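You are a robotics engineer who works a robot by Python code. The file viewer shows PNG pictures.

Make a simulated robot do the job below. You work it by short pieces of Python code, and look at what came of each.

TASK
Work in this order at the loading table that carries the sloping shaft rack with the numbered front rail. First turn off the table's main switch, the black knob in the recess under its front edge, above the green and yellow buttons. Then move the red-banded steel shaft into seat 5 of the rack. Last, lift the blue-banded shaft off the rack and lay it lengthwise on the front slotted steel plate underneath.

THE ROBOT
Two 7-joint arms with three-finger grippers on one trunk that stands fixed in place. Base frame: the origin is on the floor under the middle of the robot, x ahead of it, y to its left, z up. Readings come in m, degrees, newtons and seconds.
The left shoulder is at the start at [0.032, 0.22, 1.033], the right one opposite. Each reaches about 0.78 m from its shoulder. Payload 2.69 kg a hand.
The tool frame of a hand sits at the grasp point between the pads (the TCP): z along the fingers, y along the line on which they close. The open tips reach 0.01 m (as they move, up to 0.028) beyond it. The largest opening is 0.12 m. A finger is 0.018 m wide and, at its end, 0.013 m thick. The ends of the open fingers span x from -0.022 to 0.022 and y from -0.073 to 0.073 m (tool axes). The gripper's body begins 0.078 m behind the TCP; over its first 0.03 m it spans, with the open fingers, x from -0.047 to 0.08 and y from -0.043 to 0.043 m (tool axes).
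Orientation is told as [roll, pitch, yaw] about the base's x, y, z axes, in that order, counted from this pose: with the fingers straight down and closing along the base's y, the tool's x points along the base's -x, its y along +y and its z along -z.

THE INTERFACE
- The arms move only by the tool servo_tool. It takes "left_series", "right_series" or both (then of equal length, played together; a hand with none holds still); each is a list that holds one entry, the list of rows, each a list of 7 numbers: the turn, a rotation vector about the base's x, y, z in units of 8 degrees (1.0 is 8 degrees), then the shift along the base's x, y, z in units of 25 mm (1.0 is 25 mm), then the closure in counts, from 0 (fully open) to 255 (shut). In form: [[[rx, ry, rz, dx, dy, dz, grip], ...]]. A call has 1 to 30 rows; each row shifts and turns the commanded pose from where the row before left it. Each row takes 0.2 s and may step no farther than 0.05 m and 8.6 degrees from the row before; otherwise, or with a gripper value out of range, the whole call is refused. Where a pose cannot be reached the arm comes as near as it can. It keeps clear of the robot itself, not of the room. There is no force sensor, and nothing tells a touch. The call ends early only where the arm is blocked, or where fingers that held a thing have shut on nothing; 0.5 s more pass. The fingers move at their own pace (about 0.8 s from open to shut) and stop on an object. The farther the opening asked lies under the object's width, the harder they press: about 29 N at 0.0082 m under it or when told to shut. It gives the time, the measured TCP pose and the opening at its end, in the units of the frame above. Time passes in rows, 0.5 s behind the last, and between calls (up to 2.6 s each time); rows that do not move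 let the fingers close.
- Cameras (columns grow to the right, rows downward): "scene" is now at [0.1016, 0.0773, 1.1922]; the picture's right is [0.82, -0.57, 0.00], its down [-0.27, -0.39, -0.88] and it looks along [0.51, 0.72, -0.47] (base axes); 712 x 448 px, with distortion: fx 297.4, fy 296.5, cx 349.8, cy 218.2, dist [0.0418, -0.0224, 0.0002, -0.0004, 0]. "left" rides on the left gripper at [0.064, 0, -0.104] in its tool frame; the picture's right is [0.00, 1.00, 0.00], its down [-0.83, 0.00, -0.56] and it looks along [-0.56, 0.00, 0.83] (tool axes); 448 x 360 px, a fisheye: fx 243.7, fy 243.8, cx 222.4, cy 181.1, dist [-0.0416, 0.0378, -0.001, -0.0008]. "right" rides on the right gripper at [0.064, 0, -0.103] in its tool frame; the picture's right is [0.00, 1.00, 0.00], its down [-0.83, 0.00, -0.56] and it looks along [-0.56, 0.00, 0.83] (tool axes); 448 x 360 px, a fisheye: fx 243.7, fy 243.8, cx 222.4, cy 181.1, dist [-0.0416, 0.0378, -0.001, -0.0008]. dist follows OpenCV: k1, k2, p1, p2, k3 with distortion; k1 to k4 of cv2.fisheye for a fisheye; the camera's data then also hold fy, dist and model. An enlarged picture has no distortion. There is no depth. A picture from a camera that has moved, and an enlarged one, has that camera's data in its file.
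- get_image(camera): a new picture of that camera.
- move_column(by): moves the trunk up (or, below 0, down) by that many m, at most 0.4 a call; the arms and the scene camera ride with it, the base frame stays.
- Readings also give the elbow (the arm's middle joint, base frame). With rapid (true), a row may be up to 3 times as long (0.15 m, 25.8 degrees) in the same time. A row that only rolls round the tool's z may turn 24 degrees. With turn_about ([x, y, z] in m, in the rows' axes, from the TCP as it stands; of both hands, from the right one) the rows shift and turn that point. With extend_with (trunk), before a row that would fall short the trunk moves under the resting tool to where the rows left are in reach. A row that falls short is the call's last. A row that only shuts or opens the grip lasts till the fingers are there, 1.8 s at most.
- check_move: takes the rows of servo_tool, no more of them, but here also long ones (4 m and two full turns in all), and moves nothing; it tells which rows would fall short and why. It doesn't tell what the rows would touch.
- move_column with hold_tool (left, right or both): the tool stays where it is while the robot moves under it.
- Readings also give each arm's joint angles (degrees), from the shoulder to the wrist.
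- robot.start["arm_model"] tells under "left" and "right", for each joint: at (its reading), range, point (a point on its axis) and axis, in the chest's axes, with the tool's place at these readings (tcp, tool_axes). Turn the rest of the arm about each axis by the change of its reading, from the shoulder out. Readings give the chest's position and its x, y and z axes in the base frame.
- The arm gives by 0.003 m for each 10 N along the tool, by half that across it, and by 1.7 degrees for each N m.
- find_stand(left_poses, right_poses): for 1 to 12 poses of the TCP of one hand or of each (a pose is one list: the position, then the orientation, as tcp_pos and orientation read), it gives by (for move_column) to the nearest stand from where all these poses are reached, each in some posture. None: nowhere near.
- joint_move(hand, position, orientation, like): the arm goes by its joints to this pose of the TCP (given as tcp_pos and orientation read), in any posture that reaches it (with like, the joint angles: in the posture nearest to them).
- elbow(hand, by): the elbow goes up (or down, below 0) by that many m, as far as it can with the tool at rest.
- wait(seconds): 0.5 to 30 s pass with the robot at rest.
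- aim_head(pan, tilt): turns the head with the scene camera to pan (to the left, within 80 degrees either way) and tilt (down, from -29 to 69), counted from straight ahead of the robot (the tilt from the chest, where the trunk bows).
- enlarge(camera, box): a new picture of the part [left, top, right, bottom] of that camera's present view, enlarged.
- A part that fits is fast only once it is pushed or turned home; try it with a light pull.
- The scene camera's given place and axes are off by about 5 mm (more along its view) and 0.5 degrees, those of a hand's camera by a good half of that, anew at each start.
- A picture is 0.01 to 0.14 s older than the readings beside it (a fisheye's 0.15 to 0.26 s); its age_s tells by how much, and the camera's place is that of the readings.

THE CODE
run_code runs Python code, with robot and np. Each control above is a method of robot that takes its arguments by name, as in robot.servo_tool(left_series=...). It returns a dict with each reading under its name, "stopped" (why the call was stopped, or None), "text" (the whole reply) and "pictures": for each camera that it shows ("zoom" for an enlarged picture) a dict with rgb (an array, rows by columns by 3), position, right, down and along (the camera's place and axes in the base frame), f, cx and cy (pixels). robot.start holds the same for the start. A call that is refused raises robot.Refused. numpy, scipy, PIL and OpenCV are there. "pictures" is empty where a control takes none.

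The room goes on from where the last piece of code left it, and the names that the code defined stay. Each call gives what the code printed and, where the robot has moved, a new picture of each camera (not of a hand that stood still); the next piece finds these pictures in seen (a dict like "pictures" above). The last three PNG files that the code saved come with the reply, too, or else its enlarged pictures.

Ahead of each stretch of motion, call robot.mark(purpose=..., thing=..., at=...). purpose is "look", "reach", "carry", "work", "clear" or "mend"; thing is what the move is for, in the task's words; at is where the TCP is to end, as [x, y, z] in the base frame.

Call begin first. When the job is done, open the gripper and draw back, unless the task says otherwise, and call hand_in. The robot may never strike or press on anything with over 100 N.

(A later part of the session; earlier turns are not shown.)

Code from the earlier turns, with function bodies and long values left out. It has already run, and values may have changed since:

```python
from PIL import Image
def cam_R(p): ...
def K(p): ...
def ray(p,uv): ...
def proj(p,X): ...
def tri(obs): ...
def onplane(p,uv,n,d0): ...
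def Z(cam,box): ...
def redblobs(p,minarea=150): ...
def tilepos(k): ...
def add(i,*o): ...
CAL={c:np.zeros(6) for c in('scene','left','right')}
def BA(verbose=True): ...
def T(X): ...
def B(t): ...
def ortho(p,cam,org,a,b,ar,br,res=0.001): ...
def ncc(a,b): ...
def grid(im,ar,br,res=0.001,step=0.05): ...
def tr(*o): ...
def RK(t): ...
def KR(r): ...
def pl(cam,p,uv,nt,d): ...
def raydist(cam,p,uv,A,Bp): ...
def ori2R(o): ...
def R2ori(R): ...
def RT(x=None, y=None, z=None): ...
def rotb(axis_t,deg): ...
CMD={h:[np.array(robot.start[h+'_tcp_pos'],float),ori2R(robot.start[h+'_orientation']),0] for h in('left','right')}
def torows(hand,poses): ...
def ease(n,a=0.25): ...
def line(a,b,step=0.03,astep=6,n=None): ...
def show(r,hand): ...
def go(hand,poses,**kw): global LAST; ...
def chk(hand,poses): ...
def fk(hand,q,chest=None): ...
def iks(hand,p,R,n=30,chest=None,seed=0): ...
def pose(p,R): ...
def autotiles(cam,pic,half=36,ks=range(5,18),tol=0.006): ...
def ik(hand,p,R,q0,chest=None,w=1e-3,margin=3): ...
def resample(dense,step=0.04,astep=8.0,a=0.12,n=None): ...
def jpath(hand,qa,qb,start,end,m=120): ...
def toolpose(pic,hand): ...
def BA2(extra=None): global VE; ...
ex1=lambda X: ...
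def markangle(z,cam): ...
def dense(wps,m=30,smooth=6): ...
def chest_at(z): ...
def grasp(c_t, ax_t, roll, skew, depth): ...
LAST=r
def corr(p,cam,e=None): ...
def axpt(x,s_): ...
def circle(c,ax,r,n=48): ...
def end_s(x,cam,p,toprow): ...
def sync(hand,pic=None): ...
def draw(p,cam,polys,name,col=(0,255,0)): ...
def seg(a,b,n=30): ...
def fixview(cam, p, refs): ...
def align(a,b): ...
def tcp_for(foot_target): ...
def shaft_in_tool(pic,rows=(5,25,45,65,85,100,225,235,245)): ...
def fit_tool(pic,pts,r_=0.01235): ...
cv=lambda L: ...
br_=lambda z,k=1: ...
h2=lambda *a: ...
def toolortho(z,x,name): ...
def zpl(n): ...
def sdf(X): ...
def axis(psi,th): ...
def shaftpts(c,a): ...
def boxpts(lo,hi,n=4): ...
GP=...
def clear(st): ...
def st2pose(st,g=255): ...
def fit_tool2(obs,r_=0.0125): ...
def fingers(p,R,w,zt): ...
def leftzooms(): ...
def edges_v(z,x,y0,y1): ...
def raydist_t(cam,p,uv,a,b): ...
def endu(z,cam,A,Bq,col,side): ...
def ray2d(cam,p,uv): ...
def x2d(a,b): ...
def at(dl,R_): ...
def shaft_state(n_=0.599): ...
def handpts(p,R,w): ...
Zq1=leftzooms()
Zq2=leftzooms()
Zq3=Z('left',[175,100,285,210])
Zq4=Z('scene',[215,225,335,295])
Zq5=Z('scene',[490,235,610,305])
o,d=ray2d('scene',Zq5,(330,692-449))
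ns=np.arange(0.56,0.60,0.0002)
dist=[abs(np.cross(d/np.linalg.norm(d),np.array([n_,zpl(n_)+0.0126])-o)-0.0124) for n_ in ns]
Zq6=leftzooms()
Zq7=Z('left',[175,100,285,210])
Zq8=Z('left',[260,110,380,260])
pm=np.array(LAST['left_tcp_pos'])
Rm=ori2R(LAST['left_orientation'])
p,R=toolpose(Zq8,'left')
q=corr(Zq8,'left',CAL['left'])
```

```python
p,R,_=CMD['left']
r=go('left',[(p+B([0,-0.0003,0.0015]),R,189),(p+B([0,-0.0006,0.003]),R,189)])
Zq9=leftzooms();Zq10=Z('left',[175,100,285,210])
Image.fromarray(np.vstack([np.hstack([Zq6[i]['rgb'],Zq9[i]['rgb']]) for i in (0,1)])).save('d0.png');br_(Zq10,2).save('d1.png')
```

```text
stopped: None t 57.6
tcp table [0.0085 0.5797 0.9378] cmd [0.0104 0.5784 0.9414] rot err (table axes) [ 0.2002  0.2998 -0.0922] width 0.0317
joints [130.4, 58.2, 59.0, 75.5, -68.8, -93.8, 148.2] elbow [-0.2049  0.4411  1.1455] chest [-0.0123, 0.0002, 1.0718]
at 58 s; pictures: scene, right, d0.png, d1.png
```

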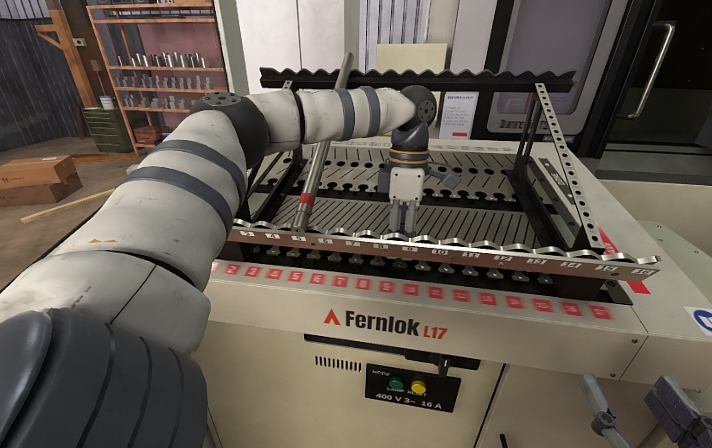

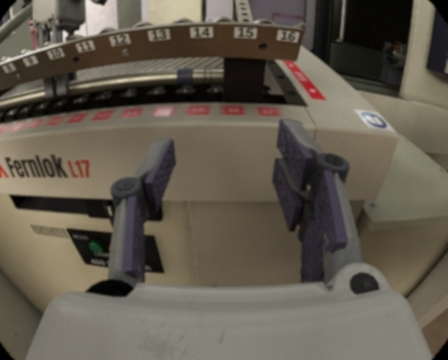

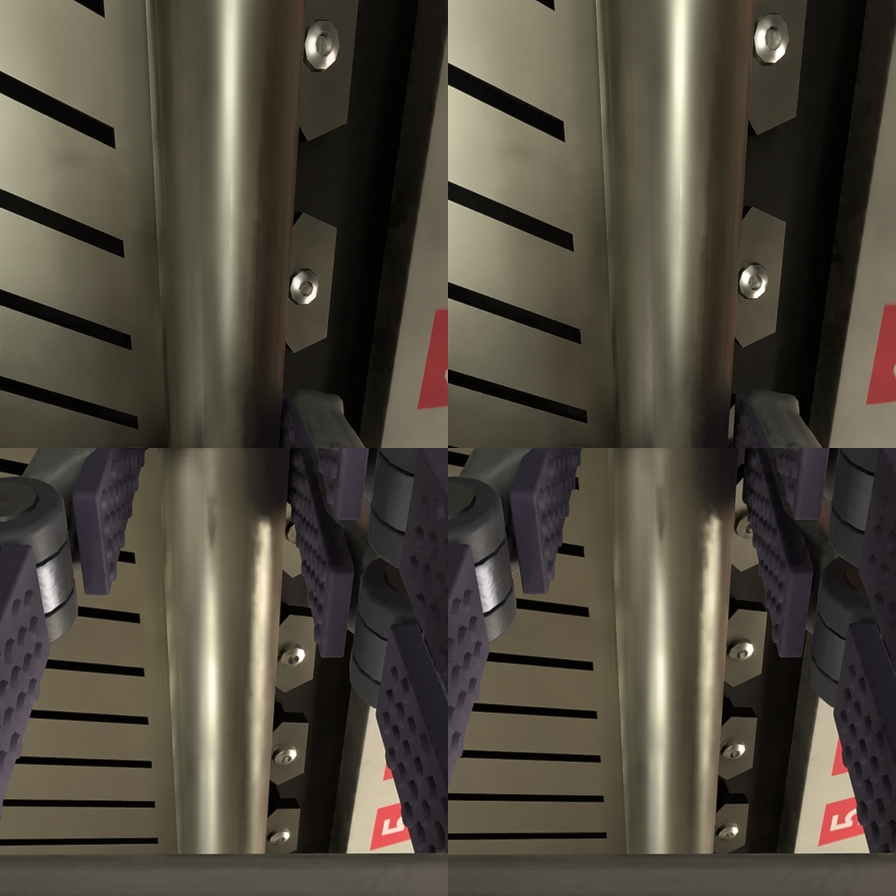

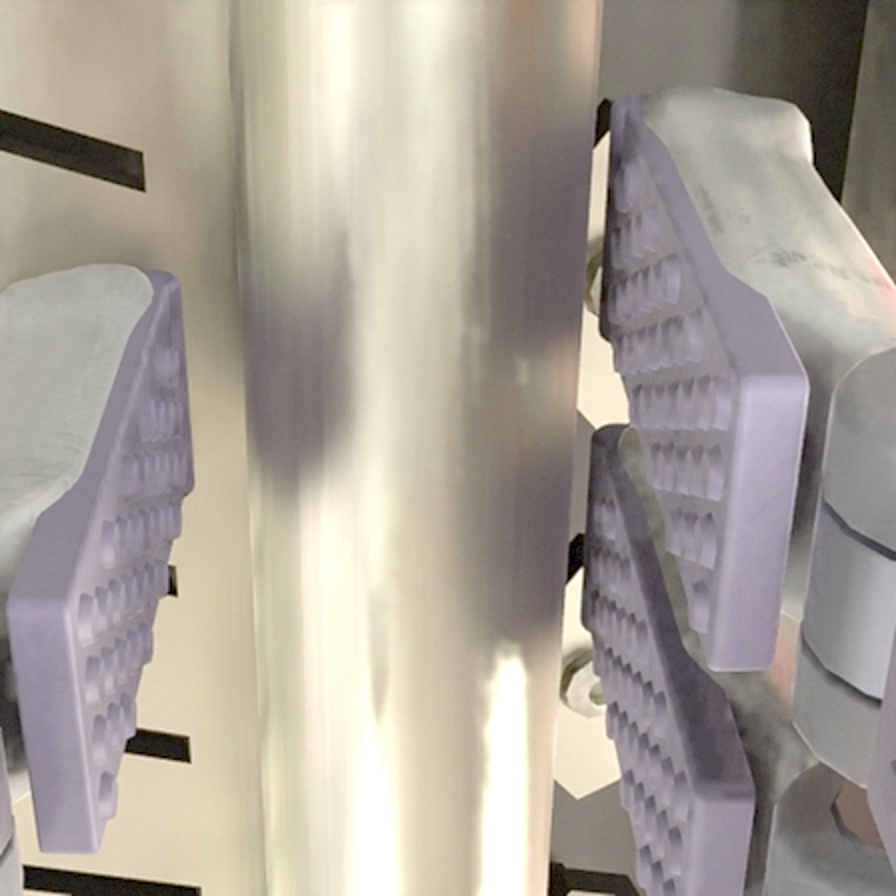

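```python
Zt0=(Z('right',[0,60,60,120]),Z('right',[150,40,260,120]))
p,R,_=CMD['left'];Rz=rotb([0,0,1],-25)@grasp([0,0,0],[-1,0,0],-8,0,0)[1]
wa=(p-0.024*R[:,2],R,189);wb=(B([0.015,0.602,1.06]),R,189);wc=(B([0.04,0.41,1.125]),Rz,0)
ps=[(p-d*R[:,2],R,189) for d in (0.004,0.012,0.024)]+resample(dense([wa,wb,wc],smooth=10),0.028,6,0.15)
for q_ in ps:
    d=sdf(T(q_[0]+GP@q_[1].T));k=min(d,key=lambda k:d[k].min());print(T(q_[0]),q_[2],k,round(d[k].min(),3))
c=chk('left',ps)
if 'every row' in c['text']:
    robot.mark(purpose='clear',thing='blue-banded shaft',at=[float(x) for x in wc[0]])
    r=go('left',ps)
    Zt1=(Z('right',[0,60,60,120]),Z('right',[150,40,260,120]));Zt2=Z('scene',[170,30,670,330])
    Image.fromarray(np.vstack([np.hstack([Zt0[i]['rgb'],Zt1[i]['rgb']]) for i in (0,1)])).save('d0.png');Image.fromarray(Zt2['rgb']).save('d1.png')
```

```text
[0.0104 0.5789 0.9454] 189 ledge 0.007
[0.0104 0.5797 0.9533] 189 ledge 0.011
[0.0104 0.5811 0.9652] 189 ledge 0.013
[0.0107 0.5825 0.9717] 189 ledge 0.014
[0.0117 0.5868 0.9911] 189 ledge 0.018
[0.0129 0.5924 1.0164] 189 ledge 0.036
[0.0145 0.594  1.0417] 189 ledge 0.058
[0.0176 0.5784 1.0616] 179 rail 0.062
[0.0209 0.5562 1.0744] 146 rail 0.06
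[0.0241 0.5323 1.0836] 120 rail 0.065
[0.0272 0.5079 1.0918] 96 rail 0.073
[0.0304 0.4836 1.1001] 72 rail 0.082
[0.0336 0.4593 1.1083] 48 rail 0.093
[0.0368 0.4349 1.1166] 25 rail 0.109
[0.0392 0.4162 1.1229] 6 rail 0.123
[0.04  0.41  1.125] 0 rail 0.128
every row is in reach
stopped: None t 61.1
tcp table [0.039  0.4127 1.1227] cmd [0.04  0.41  1.125] rot err (table axes) [0.6221 0.1518 0.1066] width 0.1199
joints [166.3, 49.6, 58.5, 103.1, -54.2, -101.5, 155.9] elbow [-0.227   0.3778  1.2519] chest [-0.0124, 0.0002, 1.0718]
at 61 s; pictures: scene, right, left, d0.png, d1.png
```

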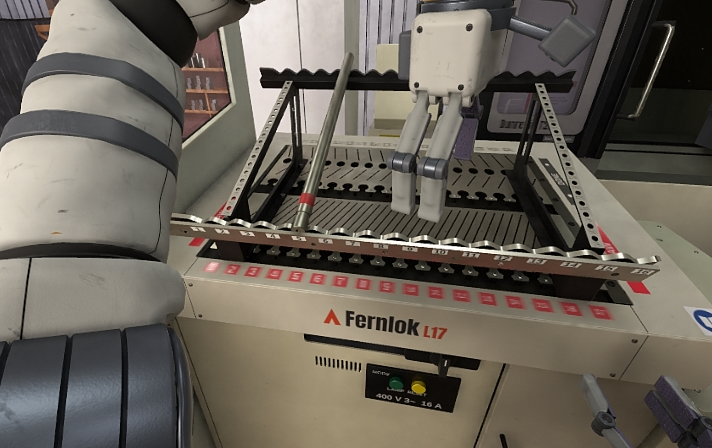

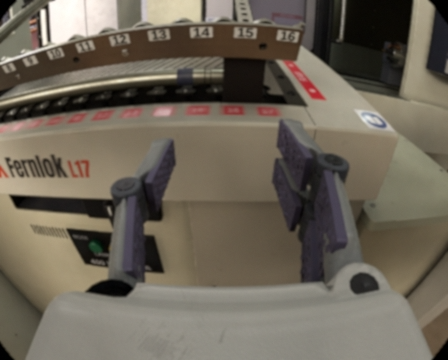

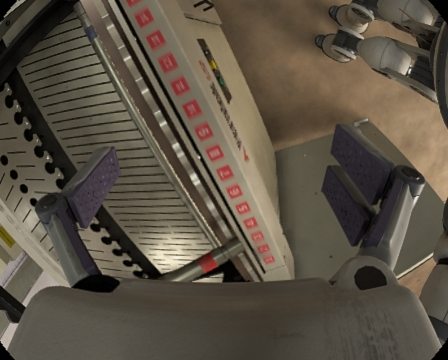

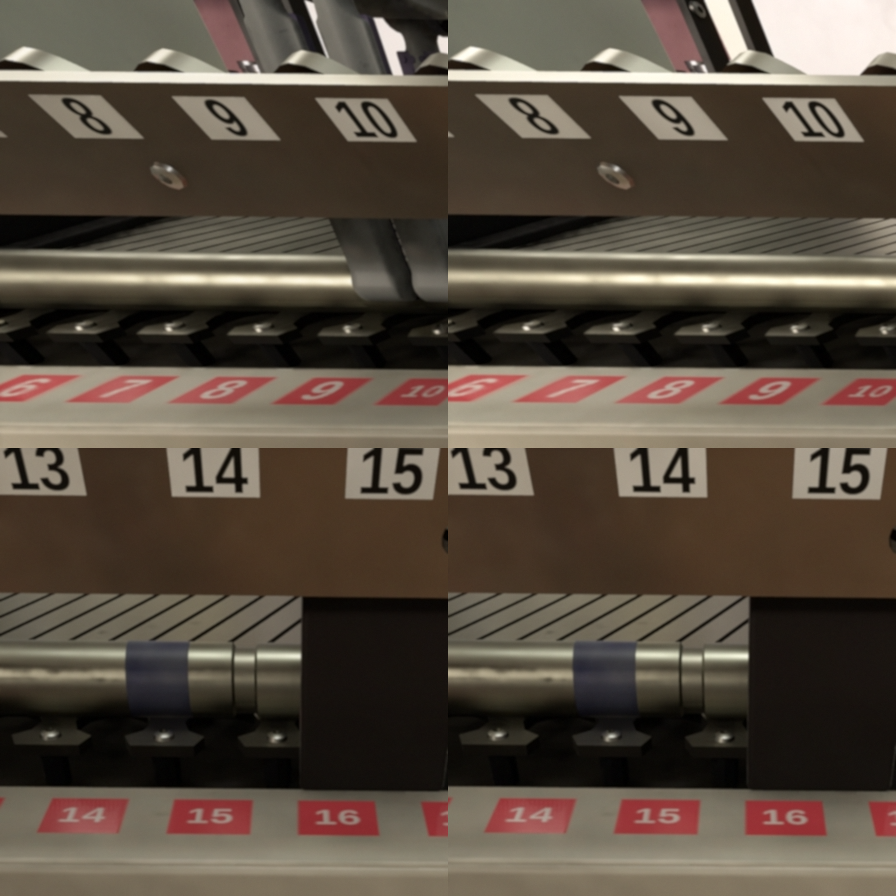

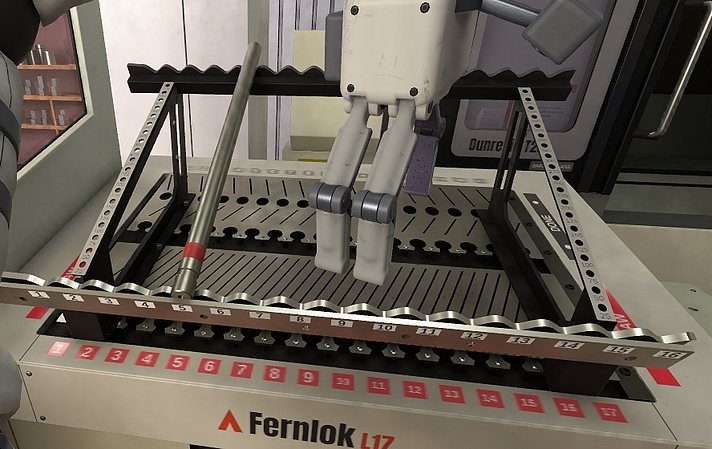

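```python
a0=Z('left',[170,190,270,290]);a1=Z('left',[55,0,145,90])
r=robot.wait(seconds=4);LAST=r
b0=Z('left',[170,190,270,290]);b1=Z('left',[55,0,145,90])
Image.fromarray(np.vstack([np.hstack([a0['rgb'],b0['rgb']]),np.hstack([a1['rgb'],b1['rgb']])])).save('d0.png')
k=Z('scene',[390,335,490,400]);s1=Z('scene',[250,40,400,110]);s2=Z('scene',[230,185,370,260])
Image.fromarray(k['rgb']).save('d1.png');Image.fromarray(np.vstack([s1['rgb'],s2['rgb']])).save('d2.png')
```

```text
at 65 s; pictures: scene, d0.png, d1.png, d2.png
```

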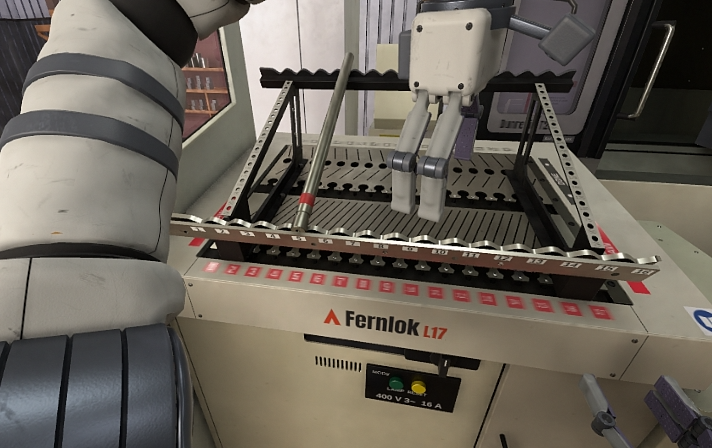

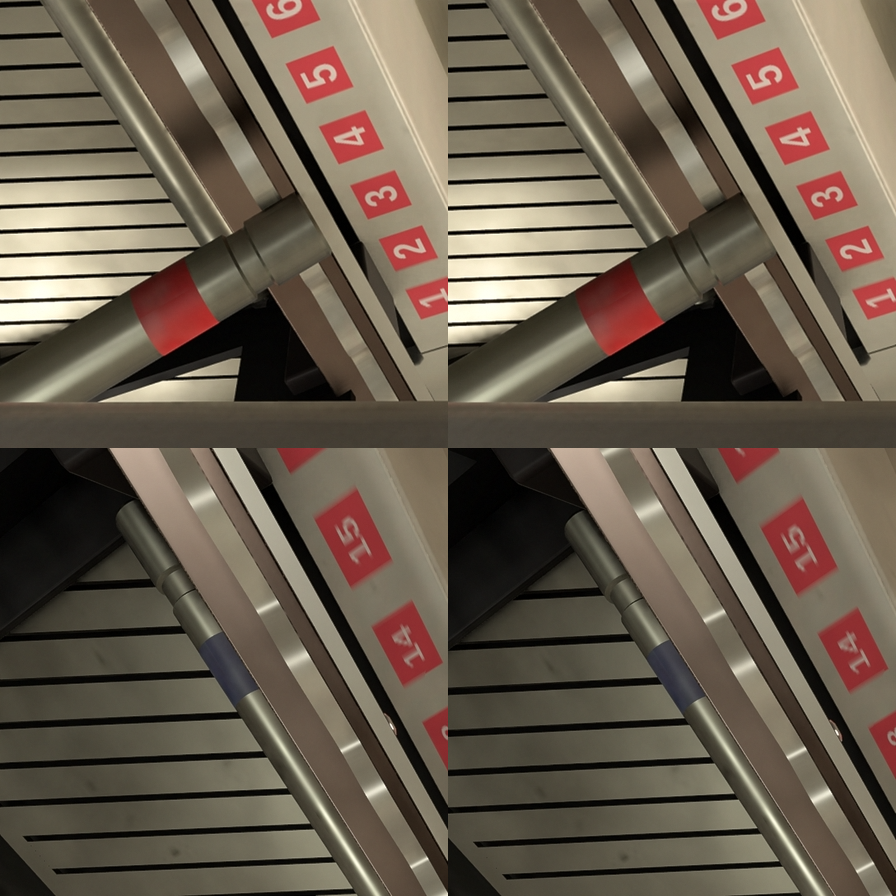

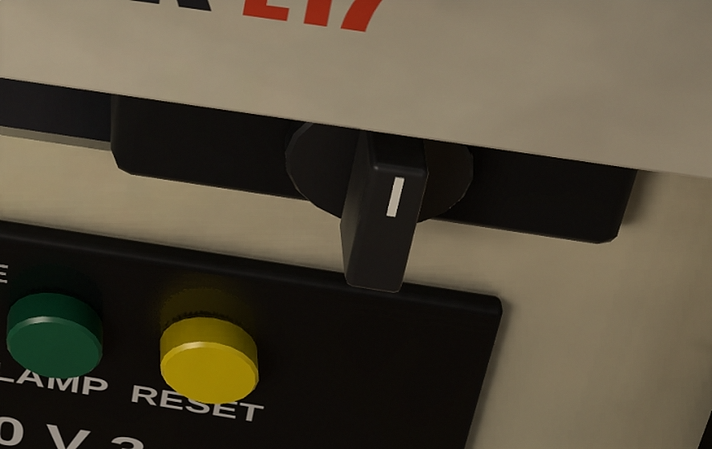

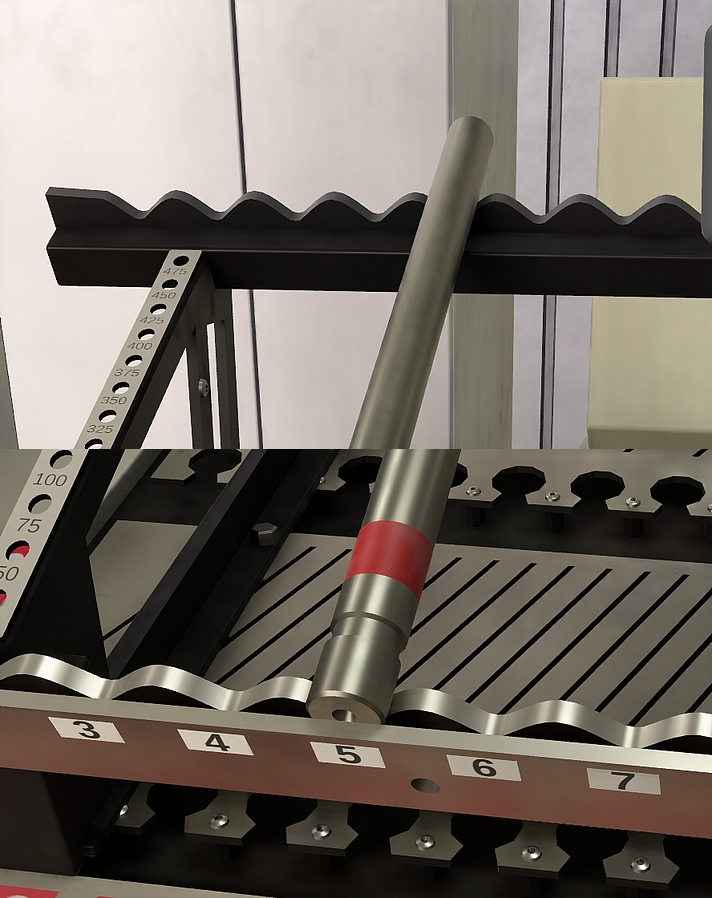

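Request:
hand_in()

```text
Handed in.
```

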